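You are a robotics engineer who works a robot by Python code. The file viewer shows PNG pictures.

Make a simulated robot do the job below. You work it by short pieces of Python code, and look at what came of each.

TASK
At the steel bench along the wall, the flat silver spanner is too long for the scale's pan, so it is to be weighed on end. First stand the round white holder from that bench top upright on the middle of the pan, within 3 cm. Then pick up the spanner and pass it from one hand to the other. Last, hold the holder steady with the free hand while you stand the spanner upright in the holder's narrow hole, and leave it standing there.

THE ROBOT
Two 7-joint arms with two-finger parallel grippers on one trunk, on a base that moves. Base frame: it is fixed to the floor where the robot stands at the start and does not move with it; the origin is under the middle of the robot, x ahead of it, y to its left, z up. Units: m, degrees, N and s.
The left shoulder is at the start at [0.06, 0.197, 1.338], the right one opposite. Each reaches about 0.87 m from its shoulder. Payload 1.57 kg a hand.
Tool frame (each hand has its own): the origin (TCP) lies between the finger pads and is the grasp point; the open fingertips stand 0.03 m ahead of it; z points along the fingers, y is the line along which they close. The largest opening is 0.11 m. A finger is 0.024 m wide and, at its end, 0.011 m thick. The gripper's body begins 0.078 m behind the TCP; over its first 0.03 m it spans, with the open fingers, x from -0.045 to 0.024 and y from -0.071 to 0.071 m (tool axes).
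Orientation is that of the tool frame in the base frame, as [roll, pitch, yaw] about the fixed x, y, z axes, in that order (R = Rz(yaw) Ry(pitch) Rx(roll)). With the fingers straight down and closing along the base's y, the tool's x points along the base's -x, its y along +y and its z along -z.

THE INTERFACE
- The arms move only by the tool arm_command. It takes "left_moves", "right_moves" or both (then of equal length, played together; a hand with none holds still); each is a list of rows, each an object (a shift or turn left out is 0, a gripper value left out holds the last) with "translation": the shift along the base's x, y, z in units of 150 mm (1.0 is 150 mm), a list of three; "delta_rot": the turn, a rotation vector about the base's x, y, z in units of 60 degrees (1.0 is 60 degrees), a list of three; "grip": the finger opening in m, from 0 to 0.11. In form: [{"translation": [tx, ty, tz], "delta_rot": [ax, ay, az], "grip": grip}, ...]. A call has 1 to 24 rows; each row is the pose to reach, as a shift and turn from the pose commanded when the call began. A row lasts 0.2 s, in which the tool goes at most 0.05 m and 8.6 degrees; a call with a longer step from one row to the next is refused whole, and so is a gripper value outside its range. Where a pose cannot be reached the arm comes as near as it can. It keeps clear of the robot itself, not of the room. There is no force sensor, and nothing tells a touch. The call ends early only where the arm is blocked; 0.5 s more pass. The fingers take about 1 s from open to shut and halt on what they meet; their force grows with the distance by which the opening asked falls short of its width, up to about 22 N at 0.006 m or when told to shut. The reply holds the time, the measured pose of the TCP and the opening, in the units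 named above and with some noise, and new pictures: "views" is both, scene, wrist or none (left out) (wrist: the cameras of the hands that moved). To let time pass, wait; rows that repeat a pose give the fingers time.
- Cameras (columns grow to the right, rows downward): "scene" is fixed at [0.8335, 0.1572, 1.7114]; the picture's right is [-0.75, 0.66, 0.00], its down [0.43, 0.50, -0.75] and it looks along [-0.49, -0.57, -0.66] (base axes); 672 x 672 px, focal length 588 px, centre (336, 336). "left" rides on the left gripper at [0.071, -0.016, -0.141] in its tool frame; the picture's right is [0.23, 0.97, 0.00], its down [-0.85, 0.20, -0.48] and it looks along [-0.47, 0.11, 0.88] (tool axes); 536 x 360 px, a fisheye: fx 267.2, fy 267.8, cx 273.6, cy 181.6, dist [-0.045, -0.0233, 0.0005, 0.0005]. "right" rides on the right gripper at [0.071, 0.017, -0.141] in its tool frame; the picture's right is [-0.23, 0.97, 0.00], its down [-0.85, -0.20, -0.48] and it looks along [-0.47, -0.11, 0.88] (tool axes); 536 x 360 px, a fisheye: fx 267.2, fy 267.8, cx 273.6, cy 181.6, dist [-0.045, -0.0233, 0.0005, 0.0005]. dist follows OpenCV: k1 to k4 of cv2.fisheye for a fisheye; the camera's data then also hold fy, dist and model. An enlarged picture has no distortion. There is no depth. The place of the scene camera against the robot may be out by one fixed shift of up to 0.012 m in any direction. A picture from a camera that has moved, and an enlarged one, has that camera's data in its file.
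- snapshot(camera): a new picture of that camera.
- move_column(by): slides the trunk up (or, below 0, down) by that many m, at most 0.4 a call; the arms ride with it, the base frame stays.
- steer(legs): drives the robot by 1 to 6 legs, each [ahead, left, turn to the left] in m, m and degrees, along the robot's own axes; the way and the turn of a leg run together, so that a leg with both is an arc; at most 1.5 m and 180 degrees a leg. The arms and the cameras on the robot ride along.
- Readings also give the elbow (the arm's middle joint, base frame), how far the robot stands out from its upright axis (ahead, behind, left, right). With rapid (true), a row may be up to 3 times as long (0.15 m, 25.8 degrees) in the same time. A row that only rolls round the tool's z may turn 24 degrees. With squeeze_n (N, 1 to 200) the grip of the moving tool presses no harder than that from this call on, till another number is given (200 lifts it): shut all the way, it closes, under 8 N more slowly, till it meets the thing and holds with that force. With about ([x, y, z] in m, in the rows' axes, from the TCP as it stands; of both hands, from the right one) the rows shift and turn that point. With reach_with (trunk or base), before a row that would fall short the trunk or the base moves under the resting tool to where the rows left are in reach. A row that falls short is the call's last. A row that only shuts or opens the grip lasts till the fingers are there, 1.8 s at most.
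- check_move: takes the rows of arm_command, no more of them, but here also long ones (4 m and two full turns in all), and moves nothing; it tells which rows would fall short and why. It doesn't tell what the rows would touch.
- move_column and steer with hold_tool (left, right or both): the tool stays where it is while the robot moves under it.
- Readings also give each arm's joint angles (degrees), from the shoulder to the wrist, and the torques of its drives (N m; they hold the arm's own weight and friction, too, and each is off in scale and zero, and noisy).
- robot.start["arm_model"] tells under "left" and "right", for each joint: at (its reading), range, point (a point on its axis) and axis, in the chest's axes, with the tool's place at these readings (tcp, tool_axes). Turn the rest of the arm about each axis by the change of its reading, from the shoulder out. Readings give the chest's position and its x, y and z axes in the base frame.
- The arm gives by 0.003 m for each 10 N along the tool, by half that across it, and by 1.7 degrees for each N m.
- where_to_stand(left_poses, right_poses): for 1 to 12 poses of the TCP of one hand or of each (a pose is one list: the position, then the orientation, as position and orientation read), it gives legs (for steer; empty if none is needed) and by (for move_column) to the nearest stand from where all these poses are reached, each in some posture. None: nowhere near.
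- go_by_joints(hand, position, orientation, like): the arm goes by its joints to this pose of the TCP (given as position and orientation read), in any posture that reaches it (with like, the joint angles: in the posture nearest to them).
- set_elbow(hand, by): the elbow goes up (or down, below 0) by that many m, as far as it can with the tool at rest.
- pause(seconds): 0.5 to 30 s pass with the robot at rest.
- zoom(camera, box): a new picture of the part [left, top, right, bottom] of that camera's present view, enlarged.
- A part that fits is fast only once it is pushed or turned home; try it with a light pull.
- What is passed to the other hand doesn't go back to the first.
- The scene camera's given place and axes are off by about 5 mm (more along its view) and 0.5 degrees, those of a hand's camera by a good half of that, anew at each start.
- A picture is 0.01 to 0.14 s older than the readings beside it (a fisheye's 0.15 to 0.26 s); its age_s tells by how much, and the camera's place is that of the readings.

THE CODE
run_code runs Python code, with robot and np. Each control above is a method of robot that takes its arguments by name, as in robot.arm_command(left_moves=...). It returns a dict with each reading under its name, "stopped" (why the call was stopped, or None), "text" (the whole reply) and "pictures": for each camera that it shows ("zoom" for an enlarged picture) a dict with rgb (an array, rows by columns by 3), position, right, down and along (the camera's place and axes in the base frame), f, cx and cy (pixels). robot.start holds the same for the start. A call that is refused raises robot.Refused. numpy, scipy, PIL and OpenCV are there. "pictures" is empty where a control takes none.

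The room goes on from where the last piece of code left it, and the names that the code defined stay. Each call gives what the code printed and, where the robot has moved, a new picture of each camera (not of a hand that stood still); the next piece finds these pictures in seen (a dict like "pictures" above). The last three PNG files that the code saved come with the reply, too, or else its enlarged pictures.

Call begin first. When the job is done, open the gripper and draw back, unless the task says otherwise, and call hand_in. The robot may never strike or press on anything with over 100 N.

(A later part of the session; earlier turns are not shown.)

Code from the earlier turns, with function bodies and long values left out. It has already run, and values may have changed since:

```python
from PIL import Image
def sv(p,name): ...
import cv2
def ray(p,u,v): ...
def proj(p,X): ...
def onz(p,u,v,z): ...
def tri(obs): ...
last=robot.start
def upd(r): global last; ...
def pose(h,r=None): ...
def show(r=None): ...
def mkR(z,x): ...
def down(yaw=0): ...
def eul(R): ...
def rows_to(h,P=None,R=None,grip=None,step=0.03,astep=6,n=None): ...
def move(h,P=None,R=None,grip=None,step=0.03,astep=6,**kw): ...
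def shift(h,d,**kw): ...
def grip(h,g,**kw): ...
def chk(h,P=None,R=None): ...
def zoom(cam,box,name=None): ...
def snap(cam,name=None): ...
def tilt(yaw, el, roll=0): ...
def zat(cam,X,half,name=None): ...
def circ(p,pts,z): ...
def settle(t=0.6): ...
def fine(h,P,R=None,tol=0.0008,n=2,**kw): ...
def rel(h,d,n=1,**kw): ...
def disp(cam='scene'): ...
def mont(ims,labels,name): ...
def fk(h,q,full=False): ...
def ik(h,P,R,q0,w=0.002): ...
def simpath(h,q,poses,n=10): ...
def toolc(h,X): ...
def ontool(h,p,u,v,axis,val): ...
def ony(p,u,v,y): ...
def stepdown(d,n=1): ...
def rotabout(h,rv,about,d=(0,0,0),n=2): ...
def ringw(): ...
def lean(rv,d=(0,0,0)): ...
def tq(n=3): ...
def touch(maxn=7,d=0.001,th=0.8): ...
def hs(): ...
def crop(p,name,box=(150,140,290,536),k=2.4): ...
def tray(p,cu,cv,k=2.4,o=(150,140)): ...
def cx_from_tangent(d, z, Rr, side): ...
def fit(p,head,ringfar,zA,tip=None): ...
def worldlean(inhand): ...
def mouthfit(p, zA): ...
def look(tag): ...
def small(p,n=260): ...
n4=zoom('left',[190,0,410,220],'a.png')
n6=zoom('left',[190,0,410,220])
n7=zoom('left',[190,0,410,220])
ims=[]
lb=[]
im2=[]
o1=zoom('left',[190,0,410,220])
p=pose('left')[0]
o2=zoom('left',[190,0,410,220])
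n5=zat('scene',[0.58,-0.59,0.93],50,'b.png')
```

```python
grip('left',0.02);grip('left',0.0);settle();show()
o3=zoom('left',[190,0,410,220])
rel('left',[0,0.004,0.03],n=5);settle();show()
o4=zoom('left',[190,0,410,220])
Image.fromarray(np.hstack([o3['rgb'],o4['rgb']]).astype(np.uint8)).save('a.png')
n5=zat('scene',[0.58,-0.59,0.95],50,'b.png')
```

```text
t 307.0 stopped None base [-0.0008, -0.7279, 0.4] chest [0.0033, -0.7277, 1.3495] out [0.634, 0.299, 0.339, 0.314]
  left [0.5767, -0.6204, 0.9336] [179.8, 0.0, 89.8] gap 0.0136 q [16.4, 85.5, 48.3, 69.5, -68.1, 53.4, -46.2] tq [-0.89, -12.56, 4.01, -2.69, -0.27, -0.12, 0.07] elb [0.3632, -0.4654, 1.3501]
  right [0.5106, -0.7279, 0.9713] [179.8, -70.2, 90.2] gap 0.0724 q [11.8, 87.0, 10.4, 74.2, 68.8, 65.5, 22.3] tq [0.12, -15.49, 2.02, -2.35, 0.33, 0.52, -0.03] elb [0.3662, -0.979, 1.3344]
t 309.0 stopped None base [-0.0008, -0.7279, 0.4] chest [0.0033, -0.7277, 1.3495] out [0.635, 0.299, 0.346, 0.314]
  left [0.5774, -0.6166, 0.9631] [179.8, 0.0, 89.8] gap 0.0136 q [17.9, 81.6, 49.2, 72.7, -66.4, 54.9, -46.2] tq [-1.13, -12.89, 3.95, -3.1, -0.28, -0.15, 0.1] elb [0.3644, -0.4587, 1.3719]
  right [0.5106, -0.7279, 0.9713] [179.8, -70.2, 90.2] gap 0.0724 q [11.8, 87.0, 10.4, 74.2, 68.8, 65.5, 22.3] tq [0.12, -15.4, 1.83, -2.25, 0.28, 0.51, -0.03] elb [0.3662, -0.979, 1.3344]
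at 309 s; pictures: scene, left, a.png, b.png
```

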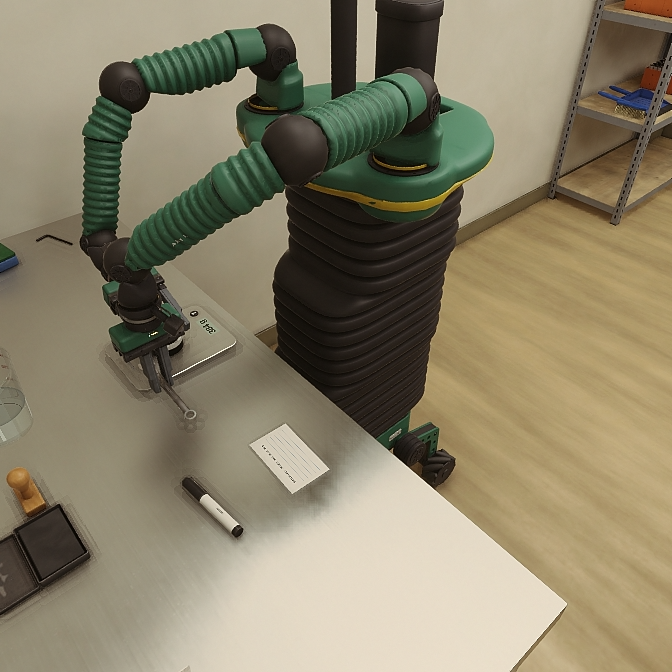

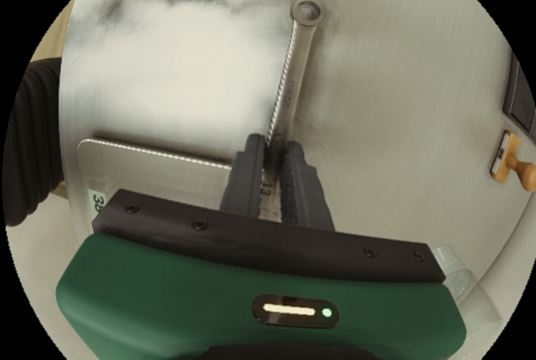

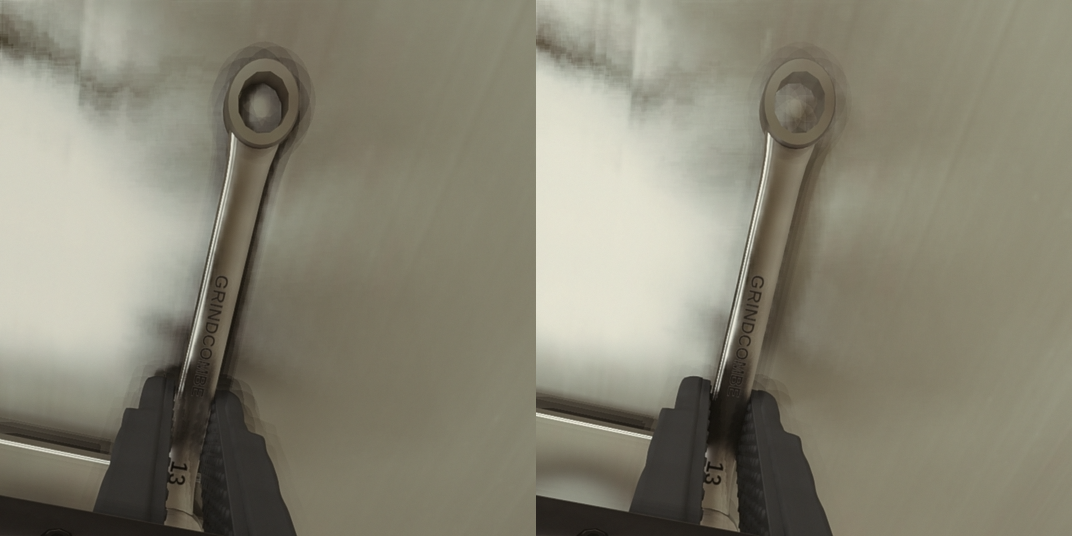

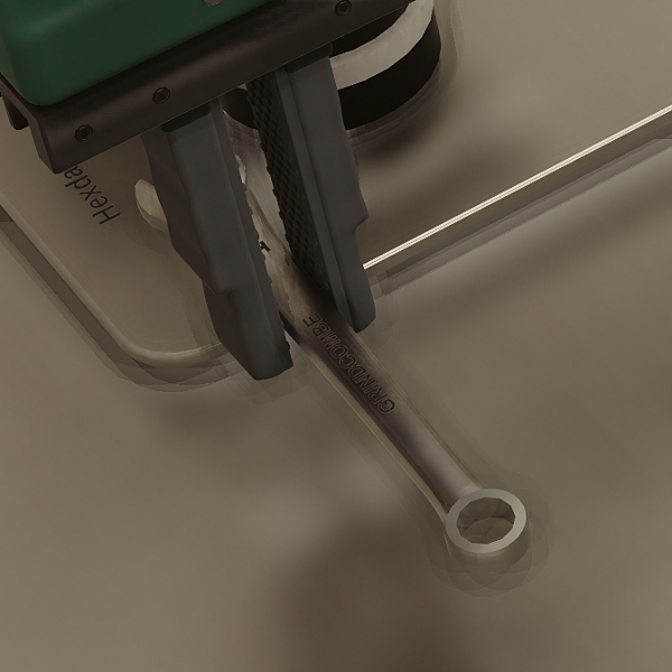

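```python
move('left',[0.53,-0.60,1.06],tilt(-90,60,0),step=0.01,astep=3.5)
move('left',[0.515,-0.61,1.10],tilt(-90,30,0),step=0.01,astep=3.5);show()
move('left',[0.511,-0.63,1.125],tilt(-90,7,0),step=0.01,astep=3.5);settle();show()
o5=zoom('left',[190,0,410,220],'a.png')
o6=zoom('right',[170,0,370,200],'b.png')
```

```text
t 314.8 stopped None base [-0.0008, -0.7279, 0.4] chest [0.0017, -0.7265, 1.3443] out [0.573, 0.299, 0.515, 0.314]
  left [0.5165, -0.61, 1.0988] [179.7, 60.2, 89.7] gap 0.0136 q [61.3, 98.4, 77.5, 90.2, -36.3, 57.3, -86.0] tq [-1.64, -9.92, 6.67, 0.29, 1.46, -0.12, 0.09] elb [0.2371, -0.2763, 1.2942]
  right [0.5103, -0.7287, 0.9719] [179.7, -70.2, 90.1] gap 0.0724 q [11.9, 86.1, 10.4, 75.0, 68.8, 65.4, 22.4] tq [-0.43, -15.39, 2.26, -2.06, 0.29, 0.61, -0.03] elb [0.3662, -0.979, 1.3344]
t 317.3 stopped None base [-0.0008, -0.7279, 0.4] chest [0.0029, -0.7259, 1.3437] out [0.568, 0.299, 0.508, 0.314]
  left [0.5091, -0.6293, 1.1253] [179.7, 82.9, 89.6] gap 0.0136 q [63.1, 113.7, 83.3, 84.5, -27.2, 65.1, -96.1] tq [-0.96, -8.79, 6.14, 2.33, 1.77, -0.02, 0.09] elb [0.2203, -0.292, 1.2159]
  right [0.5103, -0.7287, 0.9719] [179.7, -70.2, 90.1] gap 0.0724 q [11.9, 86.0, 10.4, 75.2, 68.9, 65.4, 22.4] tq [-0.35, -15.44, 2.07, -2.2, 0.3, 0.62, -0.04] elb [0.3662, -0.979, 1.3344]
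at 317 s; pictures: scene, left, a.png, b.png
```

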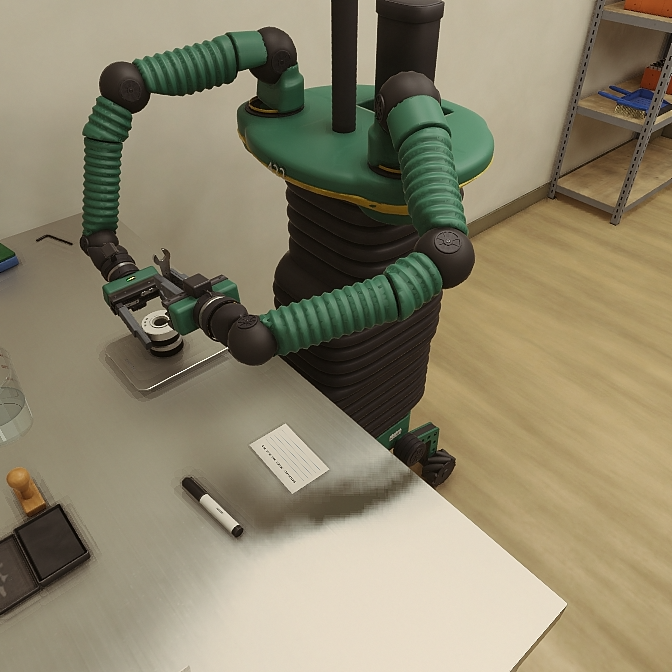

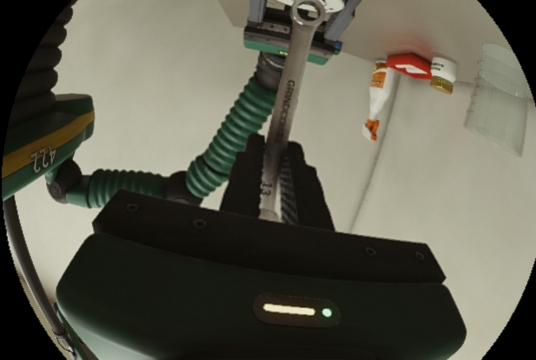

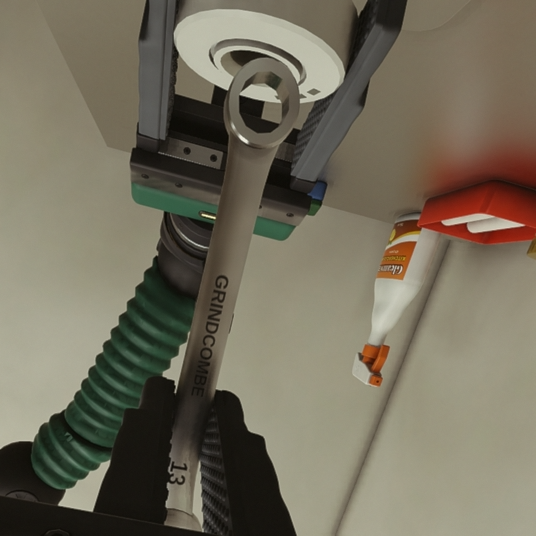

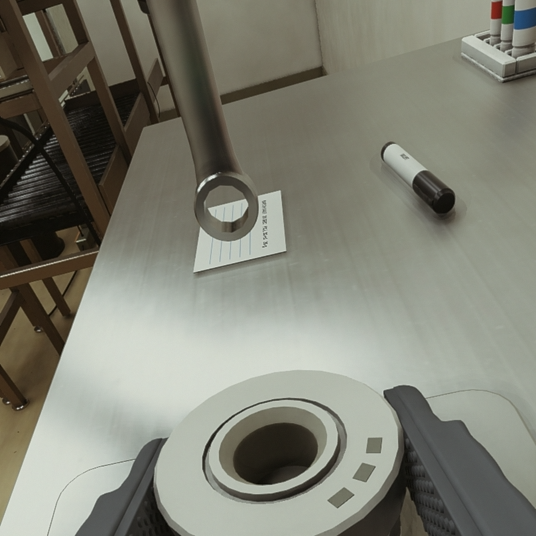

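```python
RING=np.array([0.1014,0.0005,0.029])
Rl=tilt(-90,7,0)
move('left',np.array([0.511,-0.726,1.008])-Rl.apply(RING),Rl,step=0.008);settle(1.0);show();print(ringw())
p1=zoom('left',[200,0,400,200],'a.png')
p2=zoom('right',[170,0,370,200],'b.png')
p3=zat('scene',[0.51,-0.726,1.08],60,'c.png')
```

```text
t 321.4 stopped None base [-0.0008, -0.7279, 0.4] chest [0.0029, -0.7261, 1.3437] out [0.57, 0.299, 0.483, 0.314]
  left [0.5123, -0.7081, 1.1115] [179.7, 82.9, 89.5] gap 0.0136 q [55.7, 115.8, 81.9, 87.3, -28.4, 54.4, -95.6] tq [-0.88, -8.17, 6.14, 2.47, 1.56, -0.06, 0.1] elb [0.2449, -0.3174, 1.2065]
  right [0.5103, -0.7286, 0.9719] [179.7, -70.2, 90.1] gap 0.0724 q [11.9, 86.0, 10.5, 75.2, 68.9, 65.4, 22.4] tq [0.05, -15.46, 1.98, -2.17, 0.28, 0.53, -0.02] elb [0.3662, -0.979, 1.3344]
[ 0.5128 -0.7243  1.0073]
at 321 s; pictures: scene, left, a.png, b.png, c.png
```

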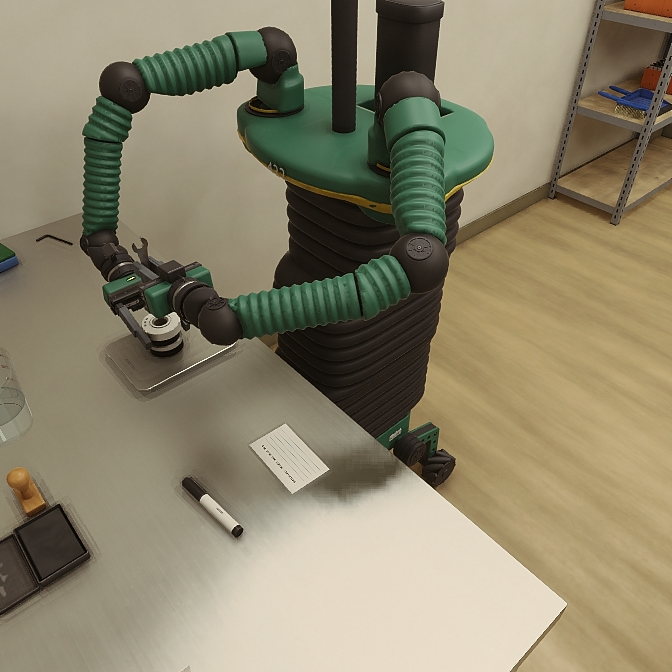

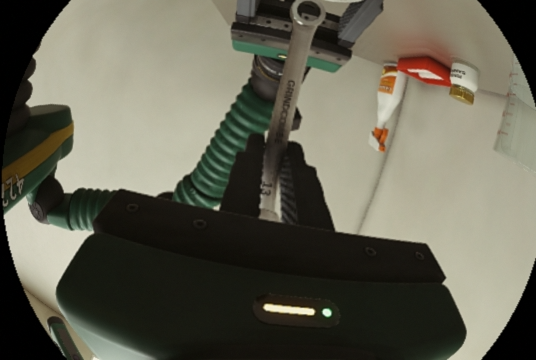

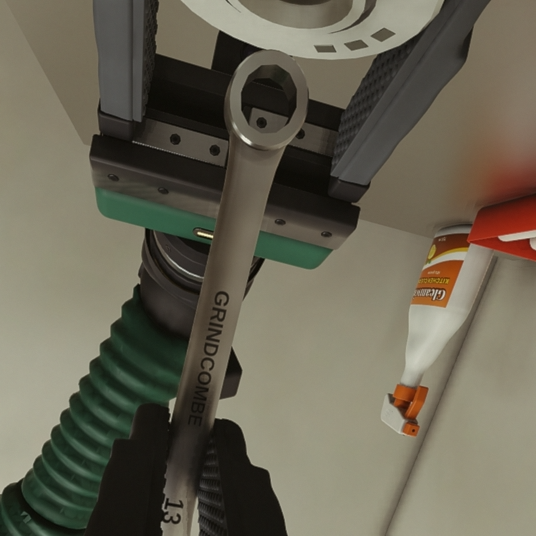

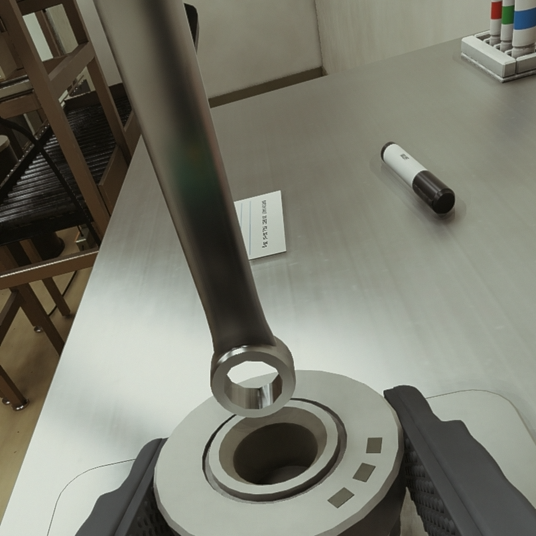

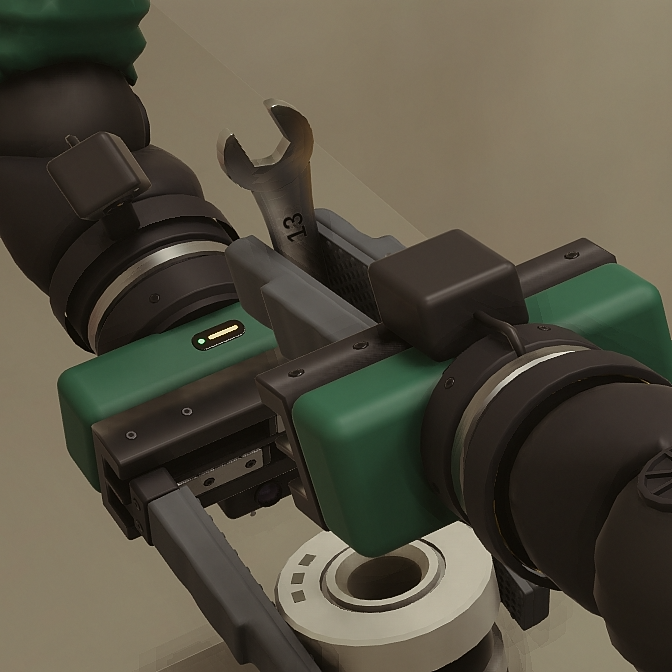

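```python
for a,b in [((325,49),(341,497)),((355,45),(364,472)),((383,35),(375,445))]:
    print('sq',tri([(p1,*a),(p2,*b)]))
X,e=tri([(p1,265,99),(p2,254,378)]);print('ring',X,e,toolc('left',X))
print('mouth',onz(p2,274,445,0.9835),tri([(p2,274,445),(p3,387,570)]))
X13,e=tri([(p1,172,512),(p3,293,228)]);print('13',X13,e,toolc('left',X13))
def linelean(p,pts,y=None):
    a=[ony(p,u,v,y) for u,v in pts];d=a[0]-a[1];return np.degrees(np.arctan2(d[0],d[2])),a
print(linelean(p2,[((98+184)/2,10),((206+262)/2,310)],-0.726))
print(pose('left')[1].as_matrix())
```

```text
sq (array([ 0.5263, -0.7494,  0.9819]), array([0.0019, 0.0019]))
sq (array([ 0.5334, -0.7428,  0.9819]), array([0.002, 0.002]))
sq (array([ 0.5381, -0.734 ,  0.9818]), array([0.0019, 0.0019]))
ring [ 0.5107 -0.7247  1.0053] [0.0022 0.0022] [ 0.1033 -0.0016  0.0296]
mouth [ 0.513  -0.7268  0.9835] (array([ 0.5127, -0.7254,  0.9823]), array([0.0001, 0.0001]))
13 [ 0.5125 -0.7252  1.1256] [0.0025 0.0025] [-0.0161  0.0003  0.0153]
(np.float64(-0.09717550089707785), [array([ 0.5132, -0.726 ,  1.0763]), array([ 0.5133, -0.726 ,  1.0252])])
[[ 0.0011  1.     -0.0034]
 [ 0.1236 -0.0035 -0.9923]
 [-0.9923  0.0006 -0.1236]]
at 321 s; pictures: none, as the robot has not moved
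```

```python
tb=tq(2)
def st(d,n=2,tag=''):
    rel('left',d,n=n);t=tq(2)-tb;print(tag,'ring',ringw(),last['left_orientation'],'dtq',np.round(t,2),'gap',last['left_finger_gap']);return t
st([-0.0005,-0.0014,-0.012],3)
st([0,0,-0.008],3)
p4=zoom('right',[205,85,325,205],'a.png')
st([0,0,-0.007],3)
st([0,0,-0.005],3)
p5=zoom('right',[205,85,325,205],'b.png')
p6=zoom('left',[240,0,380,140],'c.png')
```

```text
ring [ 0.5126 -0.7272  0.9952] [179.7, 82.9, 89.6] dtq [ 0.05 -0.09 -0.02  0.21  0.02  0.04  0.04] gap 0.0136
 ring [ 0.5115 -0.7278  0.9874] [179.7, 82.9, 89.6] dtq [-0.14 -0.05 -0.18  0.28  0.03  0.06  0.02] gap 0.0136
 ring [ 0.5119 -0.7269  0.981 ] [179.6, 82.9, 89.6] dtq [-0.2  -0.04 -0.21  0.3   0.08  0.05  0.04] gap 0.0136
 ring [ 0.5106 -0.7269  0.9756] [179.7, 82.8, 89.6] dtq [ 0.22  0.11 -0.44  0.52  0.05  0.06  0.01] gap 0.0136
at 330 s; pictures: scene, left, a.png, b.png, c.png
```

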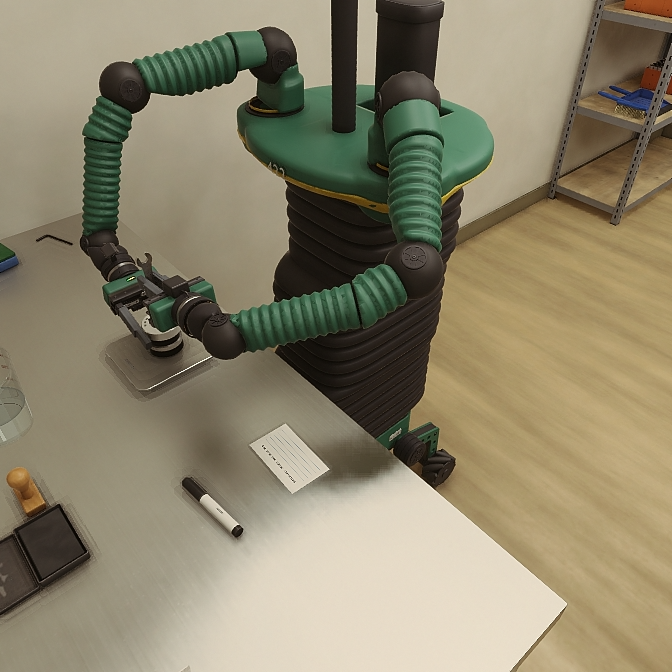

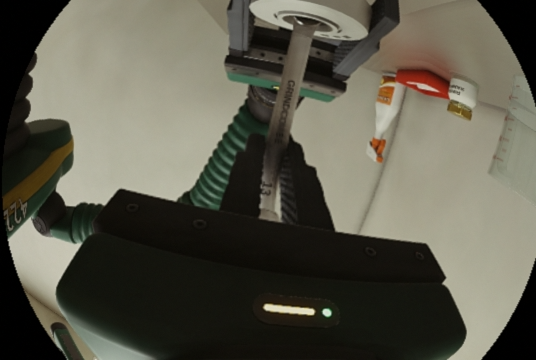

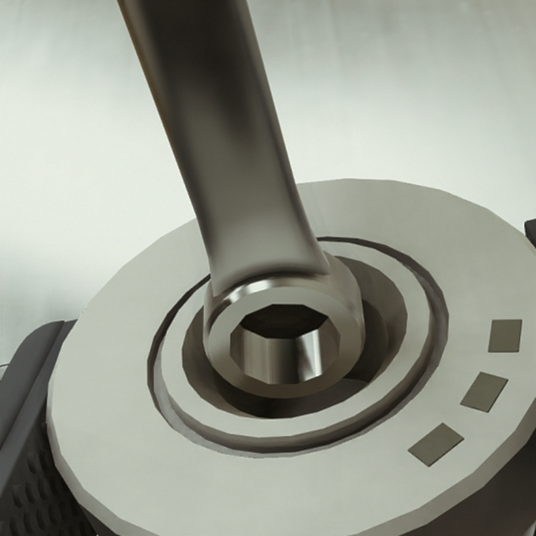

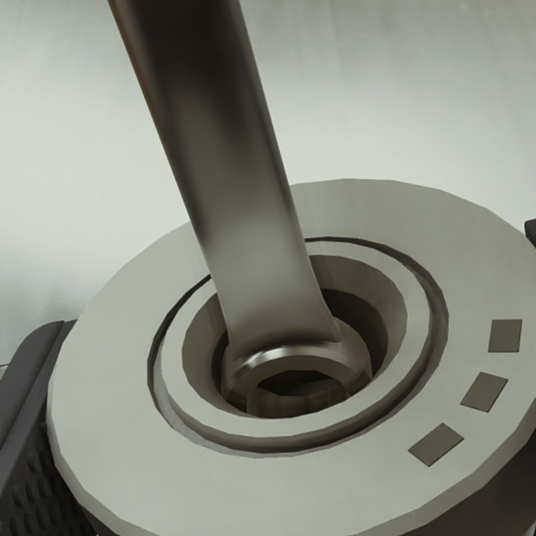

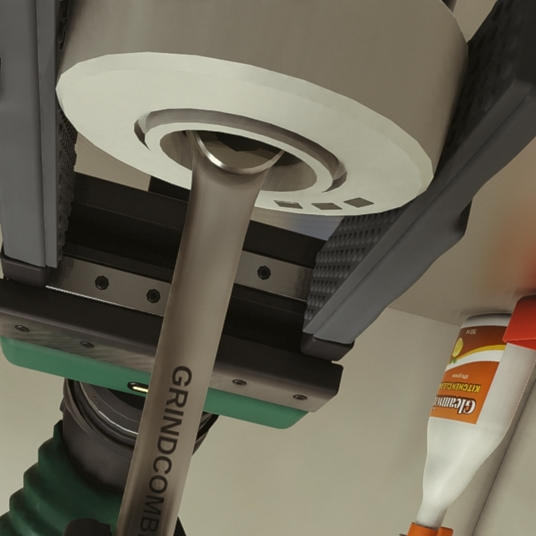

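```python
from scipy.ndimage import map_coordinates, gaussian_filter1d
HX,HY=0.513,-0.7262
def rect(p,x0,x1,z0,z1,y,res=0.0002):
    xs=np.arange(x0,x1,res);zs=np.arange(z1,z0,-res)
    X,Z=np.meshgrid(xs,zs);P=np.stack([X,np.full_like(X,y),Z],-1)-np.array(p['position'])
    w=P@p['along'];u=p['cx']+p['f']*(P@p['right'])/w;v=p['cy']+p['f']*(P@p['down'])/w
    return cv2.remap(np.asarray(p['rgb']).astype(np.uint8),u.astype(np.float32),v.astype(np.float32),cv2.INTER_CUBIC),xs,zs
def leanR(p,guess=0,zr=(0.998,1.058),y=HY):
    im,xs,zs=rect(p,HX-0.03,HX+0.03,zr[0],zr[1],y,0.0001)
    g=cv2.GaussianBlur(im.astype(np.float32).mean(2),(0,0),1.5);gx=np.gradient(g,axis=1)
    best=[]
    for sgn in (-1,1):   # left edge: bright->dark, right edge: dark->bright
        sc=[]
        for a in np.arange(guess-5,guess+5,0.05):
            x0=np.arange(0.001,0.014,0.00005)*sgn
            X=x0[:,None]+(zs[::6]-0.97)[None]*np.tan(np.radians(a))+HX
            v=map_coordinates(gx,[np.broadcast_to(np.arange(len(zs))[::6],X.shape),(X-xs[0])/0.0001],order=1)
            s=np.sqrt(np.abs(v)).mean(1);i=s.argmax();sc.append((s[i],a,x0[i]))
        best.append(max(sc))
    return round((best[0][1]+best[1][1])/2,2),round((best[0][2]+best[1][2])/2*1000,2),np.round(best,4)[:,1:].tolist()
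def state(tag,guess=0,save=True):
    a=zoom('right',[150,0,350,200]);b=zoom('left',[170,0,410,240]);c=zoom('scene',[115,235,195,315]);d=zoom('right',[225,115,315,205])
    L=leanR(a,guess);print(tag,'lean,x0(mm)',L)
    if save:
        A=rect(a,HX-0.035,HX+0.035,0.96,1.067,HY)[0];B=rect(b,HX-0.04,HX+0.03,0.98,1.12,HY,0.00025)[0]
        B=(np.clip(B/160,0,1)**0.7*255).astype(np.uint8)
        f=lambda im:cv2.resize(im,(int(im.shape[1]*536/im.shape[0]),536),interpolation=cv2.INTER_AREA)
        Image.fromarray(np.hstack([f(A),f(B),f(np.asarray(c['rgb']).astype(np.uint8)),f(np.asarray(d['rgb']).astype(np.uint8))])).save(save if isinstance(save,str) else 'a.png')
    return a,b,c,d
s0=state('hover',save='a.png')
st([0.002,0.0006,-0.002],2);s1=state('2',save='b.png')
```

```text
hover lean,x0(mm) (np.float64(0.1), np.float64(-2.12), [[-0.45, -0.008], [0.65, 0.0038]])
 ring [ 0.5116 -0.7254  0.9743] [179.8, 82.8, 89.6] dtq [-0.14 -0.09 -0.29  0.23 -0.    0.1   0.03] gap 0.0136
2 lean,x0(mm) (np.float64(0.07), np.float64(-0.2), [[-0.45, -0.0061], [0.6, 0.0057]])
at 332 s; pictures: scene, a.png, b.png
```

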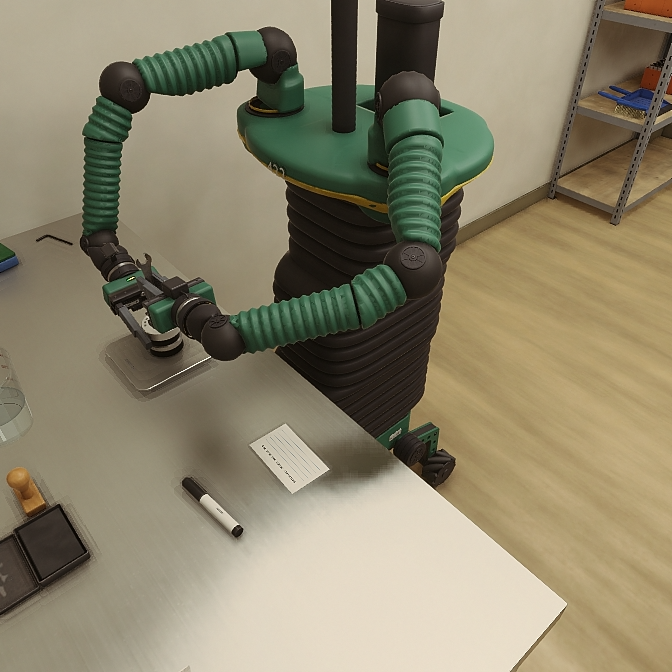

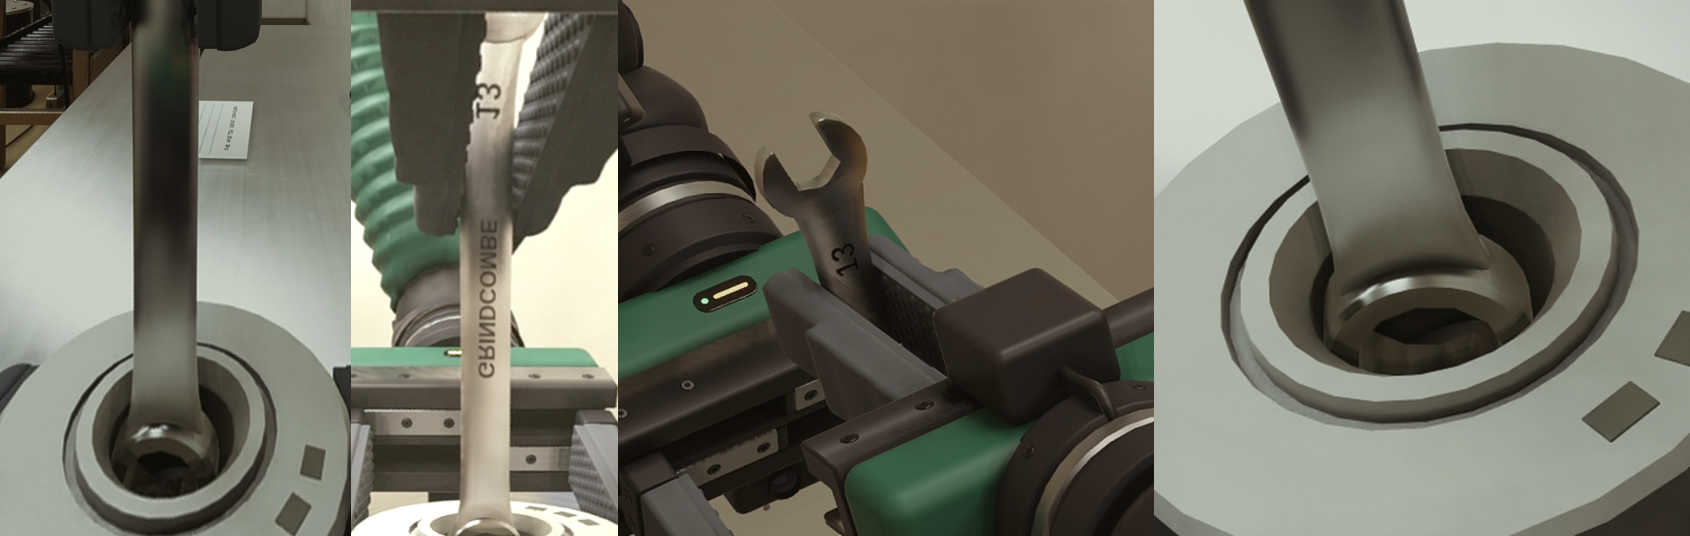

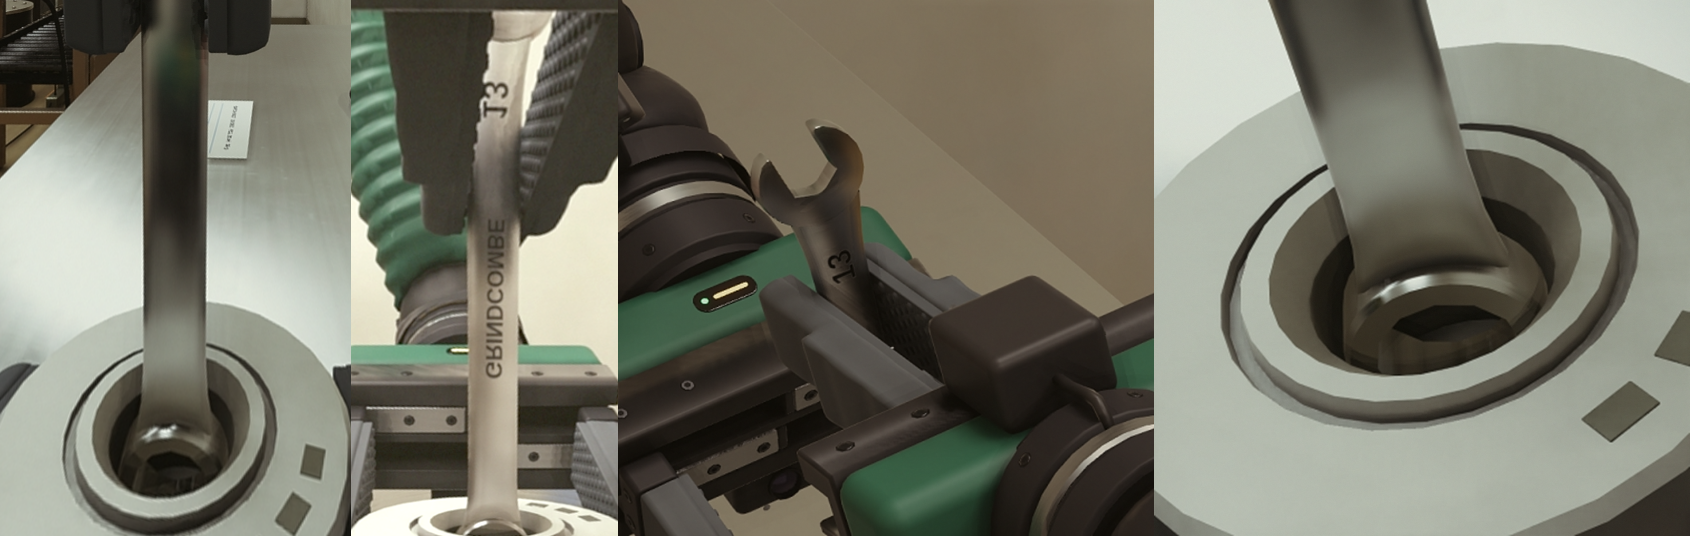

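```python
rotabout('left',[-0.8,1.0,0],pose('left')[1].apply(RING),d=[0.0016,0,0],n=3)
t=tq(2)-tb;print(ringw(),last['left_orientation'],np.round(t,2));s2=state('3',1,save='a.png')
st([0.001,0,0],1);s3=state('4',1,save='b.png')
```

```text
[ 0.513  -0.7278  0.9741] [-167.3, 83.8, 102.4] [-0.1  -0.25 -0.42  0.06  0.1  -0.01 -0.04]
3 lean,x0(mm) (np.float64(1.52), np.float64(1.0), [[1.0, -0.0049], [2.05, 0.0069]])
 ring [ 0.5146 -0.7269  0.9745] [-166.4, 83.8, 103.4] dtq [-0.03 -0.3  -0.06  0.41  0.18 -0.1  -0.1 ] gap 0.0136
4 lean,x0(mm) (np.float64(1.82), np.float64(1.7), [[1.3, -0.0041], [2.35, 0.0075]])
at 335 s; pictures: scene, left, a.png, b.png
```

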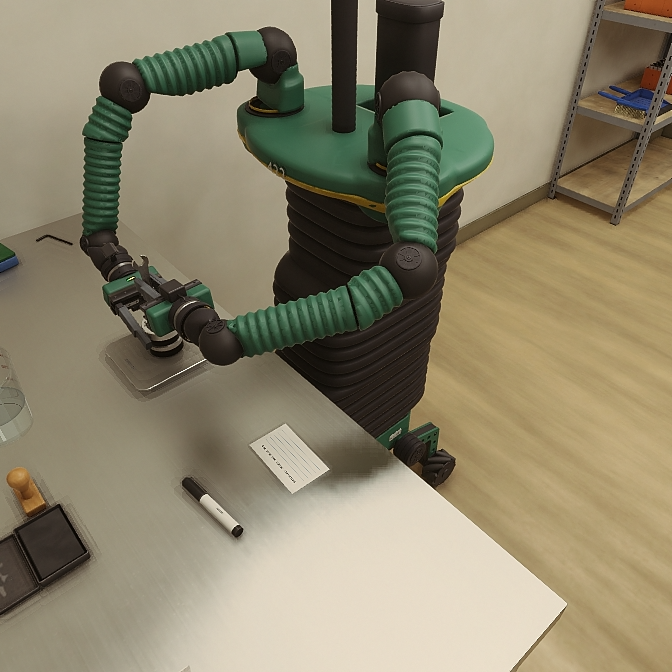

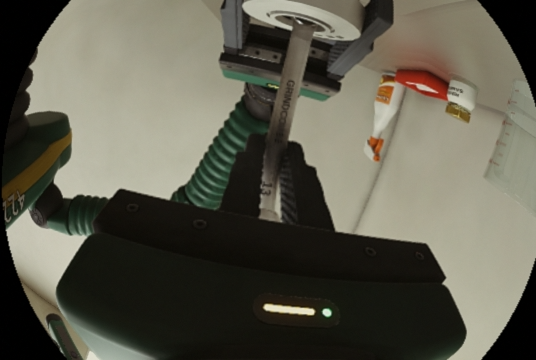

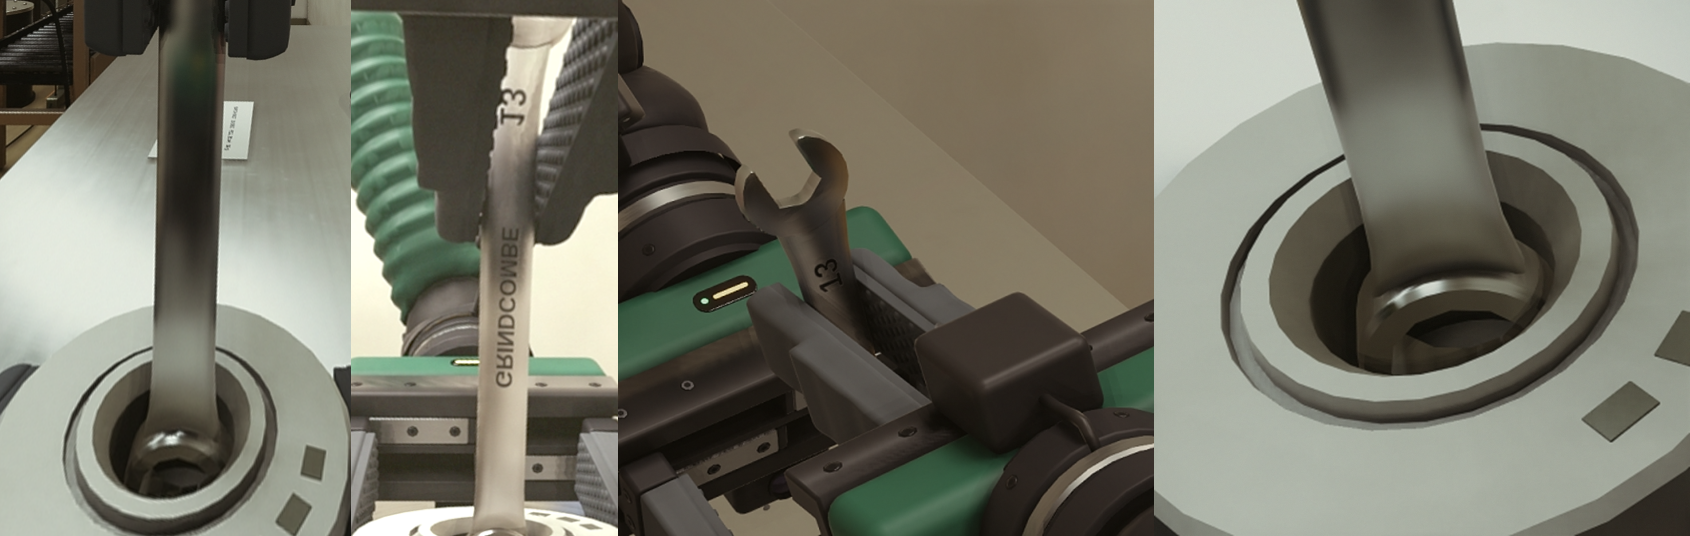

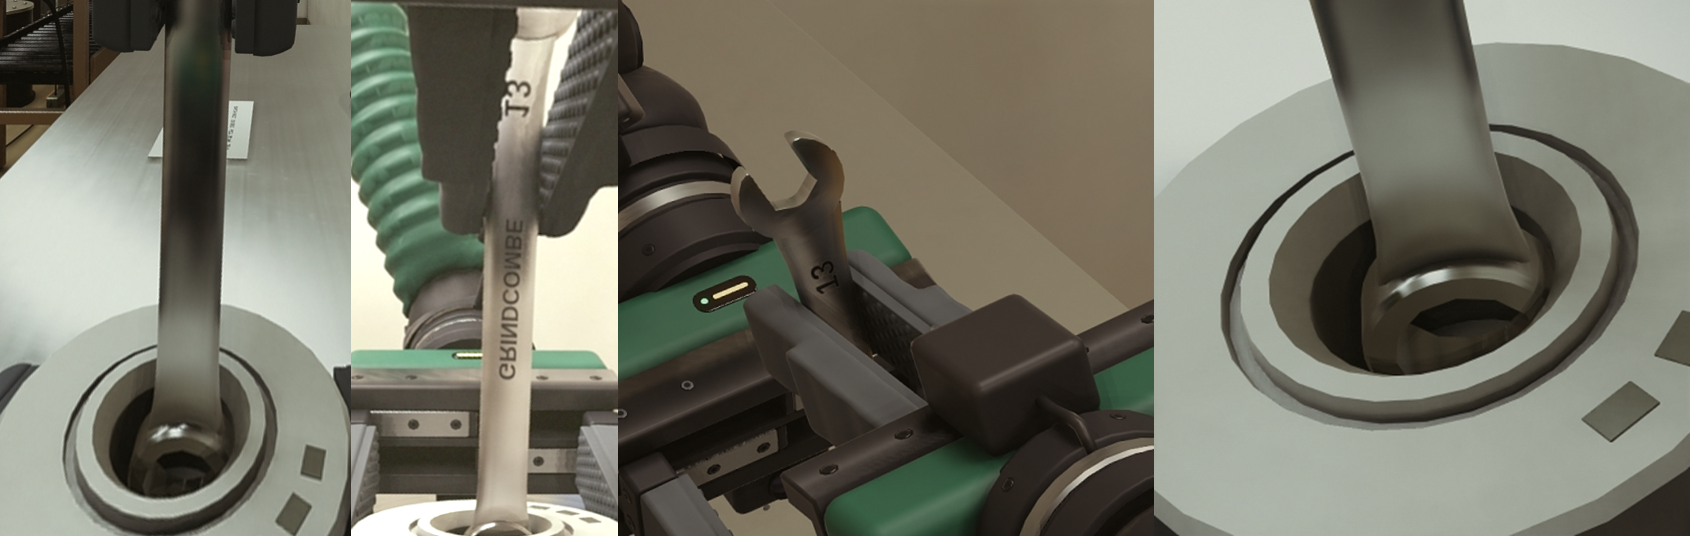

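```python
rotabout('left',[0,-0.4,0],pose('left')[1].apply(RING),d=[0,0,-0.0015],n=2)
t=tq(2)-tb;print(ringw(),last['left_orientation'],np.round(t,2));s4=state('5',1,save='a.png')
for i in range(4):
    t=st([0,0,-0.001],1);s5=state('6.%d'%i,1,save='b.png')
    if t[4]<-0.25: break
```

```text
[ 0.5147 -0.7283  0.9729] [-171.7, 83.9, 98.0] [ 0.06 -0.26 -0.25  0.11  0.05  0.   -0.05]
5 lean,x0(mm) (np.float64(1.52), np.float64(1.77), [[1.0, -0.004], [2.05, 0.0076]])
 ring [ 0.515  -0.7273  0.9721] [-171.9, 84.0, 97.8] dtq [-0.02  0.14 -0.26  0.2   0.1   0.08 -0.04] gap 0.0136
6.0 lean,x0(mm) (np.float64(1.5), np.float64(1.8), [[0.95, -0.004], [2.05, 0.0076]])
 ring [ 0.5148 -0.7271  0.9716] [-171.8, 84.0, 98.0] dtq [ 0.06  0.08 -1.8  -0.48 -1.28 -0.08  0.01] gap 0.0136
6.1 lean,x0(mm) (np.float64(1.45), np.float64(1.72), [[0.9, -0.004], [2.0, 0.0075]])
at 340 s; pictures: scene, left, a.png, b.png
```

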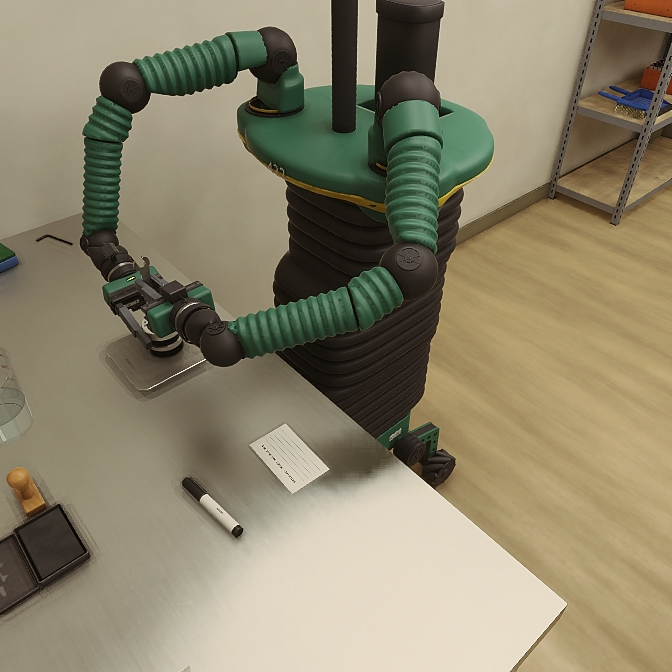

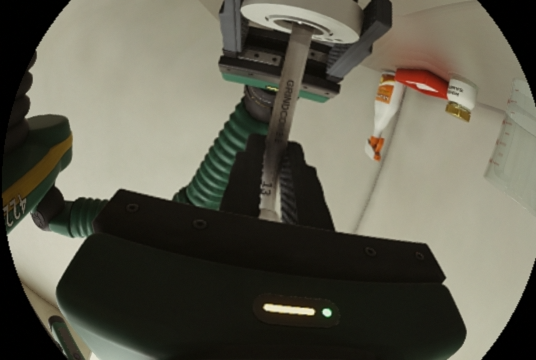

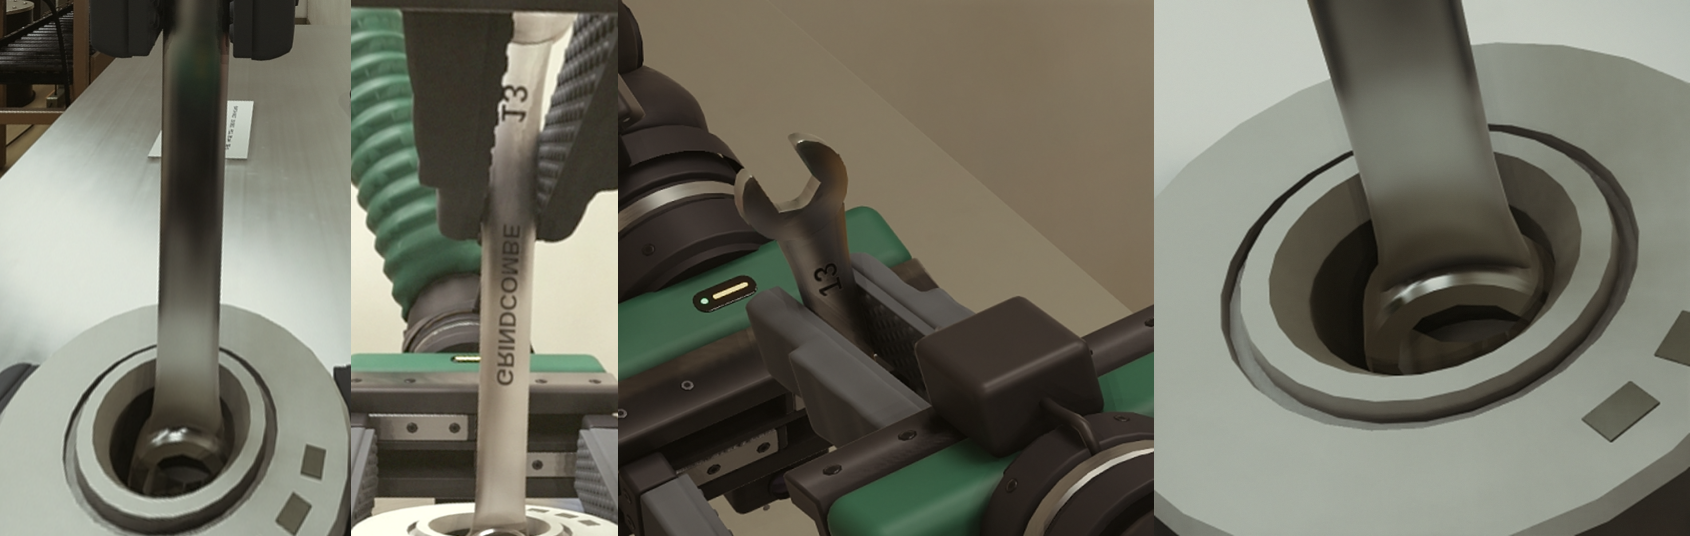

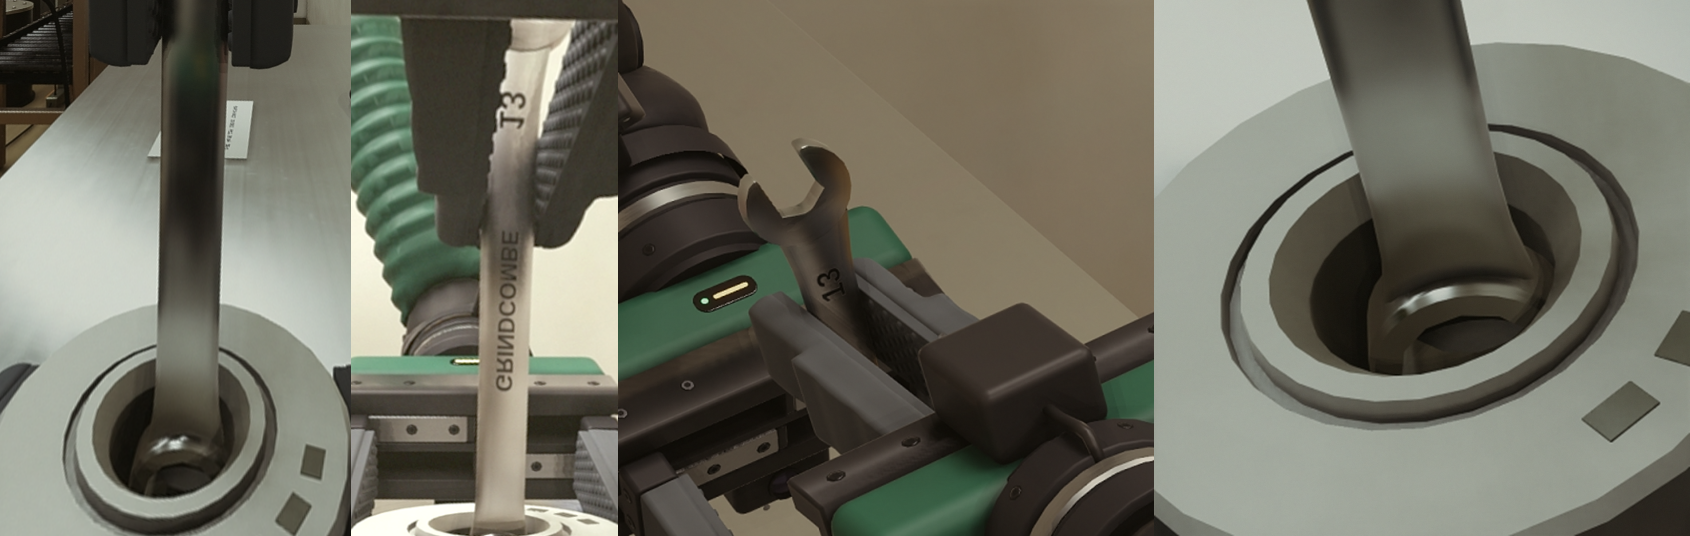

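```python
st([0,0,0.0008],1)
grip('left',0.0,squeeze_n=3);t=tq(2)-tb;print(ringw(),np.round(t,2));s6=state('soft',1,save='a.png')
upd(robot.arm_command(left_moves=[{'translation':[0,0,0.0003],'grip':0.0175},{'translation':[0,0,0.0006],'grip':0.0},{'translation':[0,0,0.0006],'grip':0.0}],squeeze_n=200))
t=tq(2)-tb;print(ringw(),np.round(t,2),last['left_finger_gap']);s7=state('after blink',1,save='b.png')
```

```text
ring [ 0.5148 -0.7272  0.9716] [-171.7, 84.0, 98.1] dtq [ 0.03  0.09 -1.82 -0.62 -1.23 -0.1  -0.05] gap 0.0136
[ 0.5154 -0.727   0.9712] [ 0.02  0.04 -1.86 -0.03 -0.98  0.02  0.01]
soft lean,x0(mm) (np.float64(1.35), np.float64(1.72), [[0.75, -0.004], [1.95, 0.0075]])
[ 0.5147 -0.727   0.9707] [-0.02 -0.12 -0.89 -0.44 -0.77 -0.24 -0.1 ] 0.0137
after blink lean,x0(mm) (np.float64(1.22), np.float64(1.75), [[0.65, -0.004], [1.8, 0.0075]])
at 345 s; pictures: scene, a.png, b.png
```

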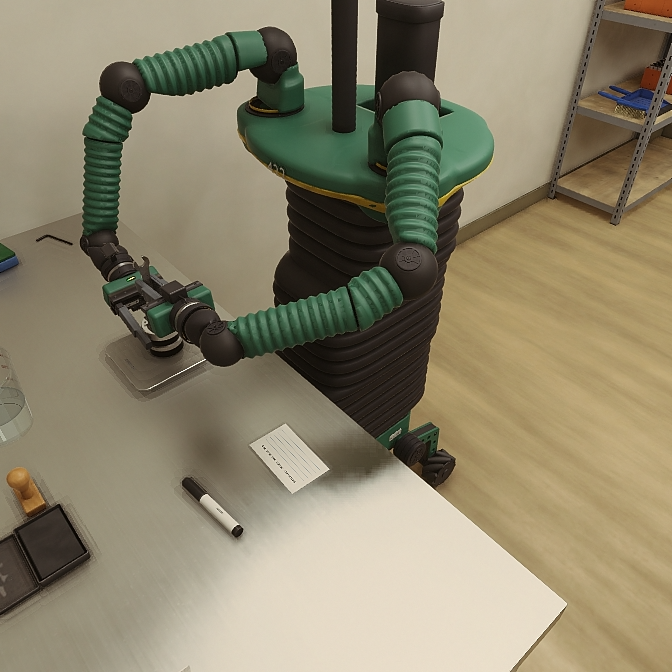

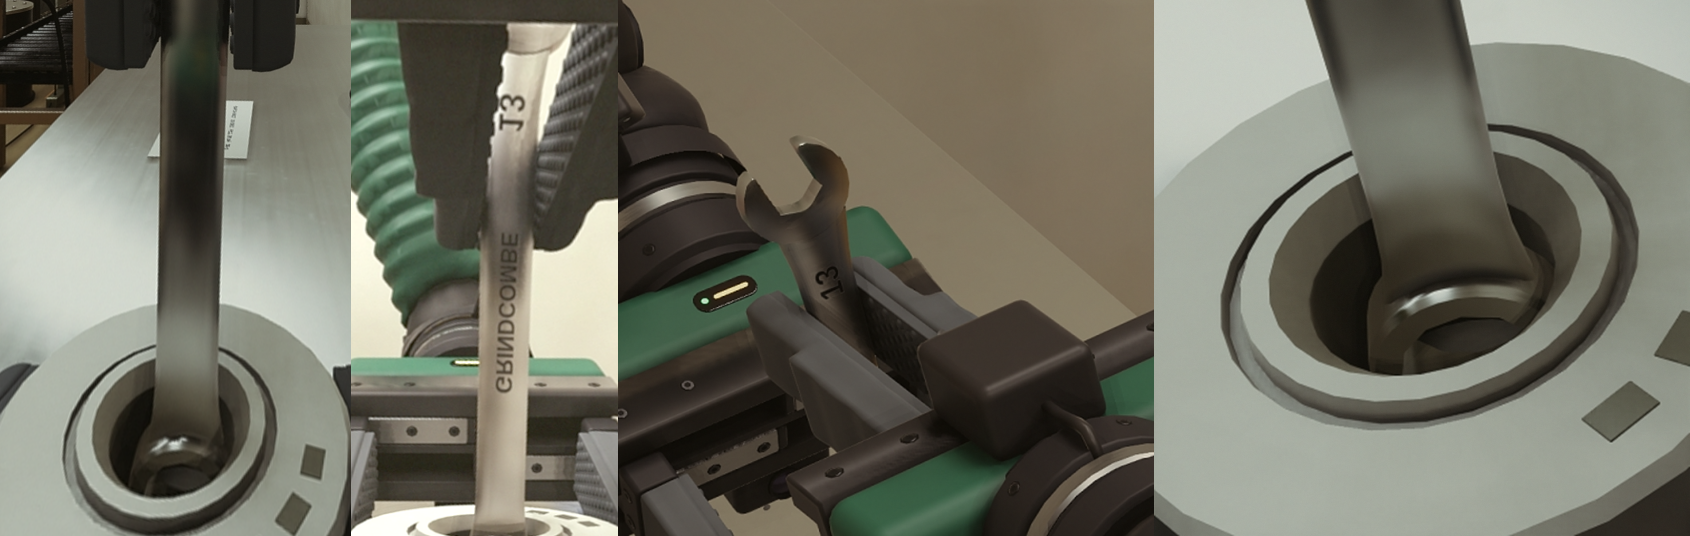

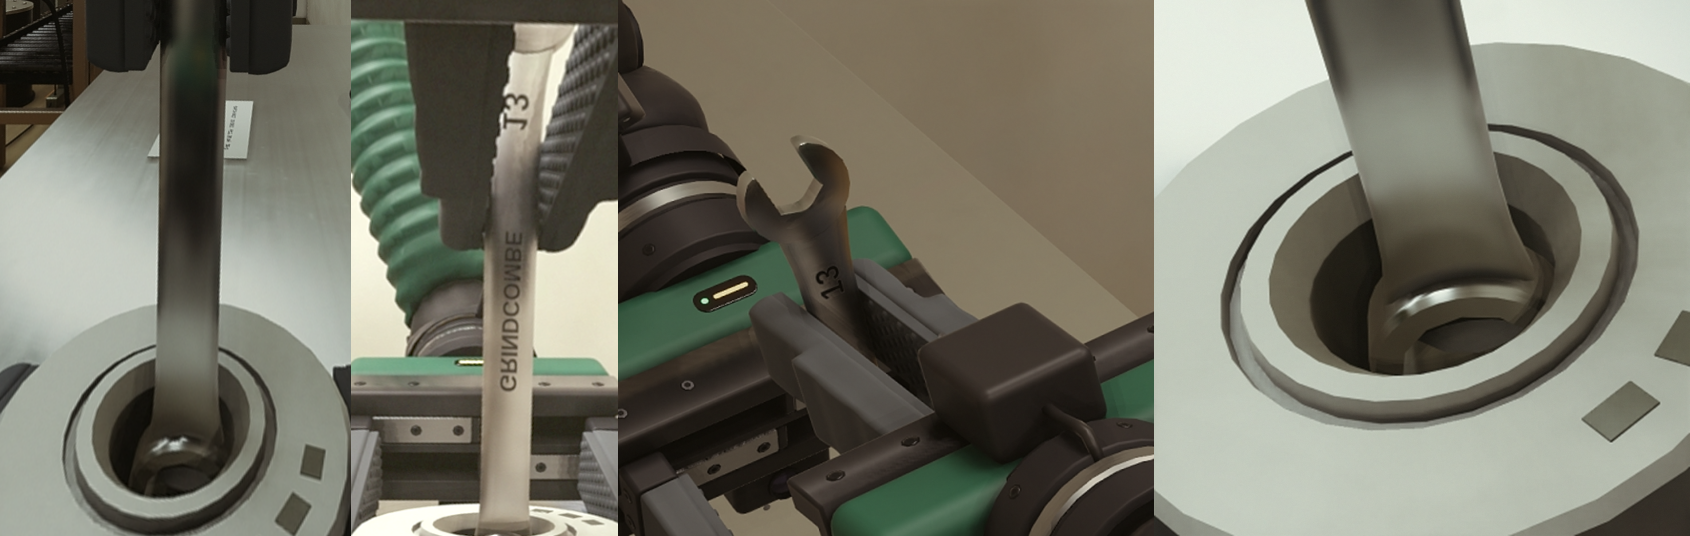

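```python
def blink(n,g=0.0175,dz=0.0003):
    rows=[{'translation':[0,0,dz*(i+1)],'grip':g} for i in range(n)]+[{'translation':[0,0,dz*(n+1)],'grip':0.0}]*2
    upd(robot.arm_command(left_moves=rows,squeeze_n=200))
blink(2,dz=0.001)
t=tq(2)-tb;print(ringw(),np.round(t,2),last['left_finger_gap']);s8=state('after blink2',1,save='a.png')
```

```text
[ 0.5147 -0.7263  0.9712] [ 0.29 -0.36 -0.24  0.14  0.01 -0.08 -0.06] 0.0137
after blink2 lean,x0(mm) (np.float64(1.3), np.float64(1.75), [[0.7, -0.004], [1.9, 0.0075]])
at 347 s; pictures: scene, a.png
```

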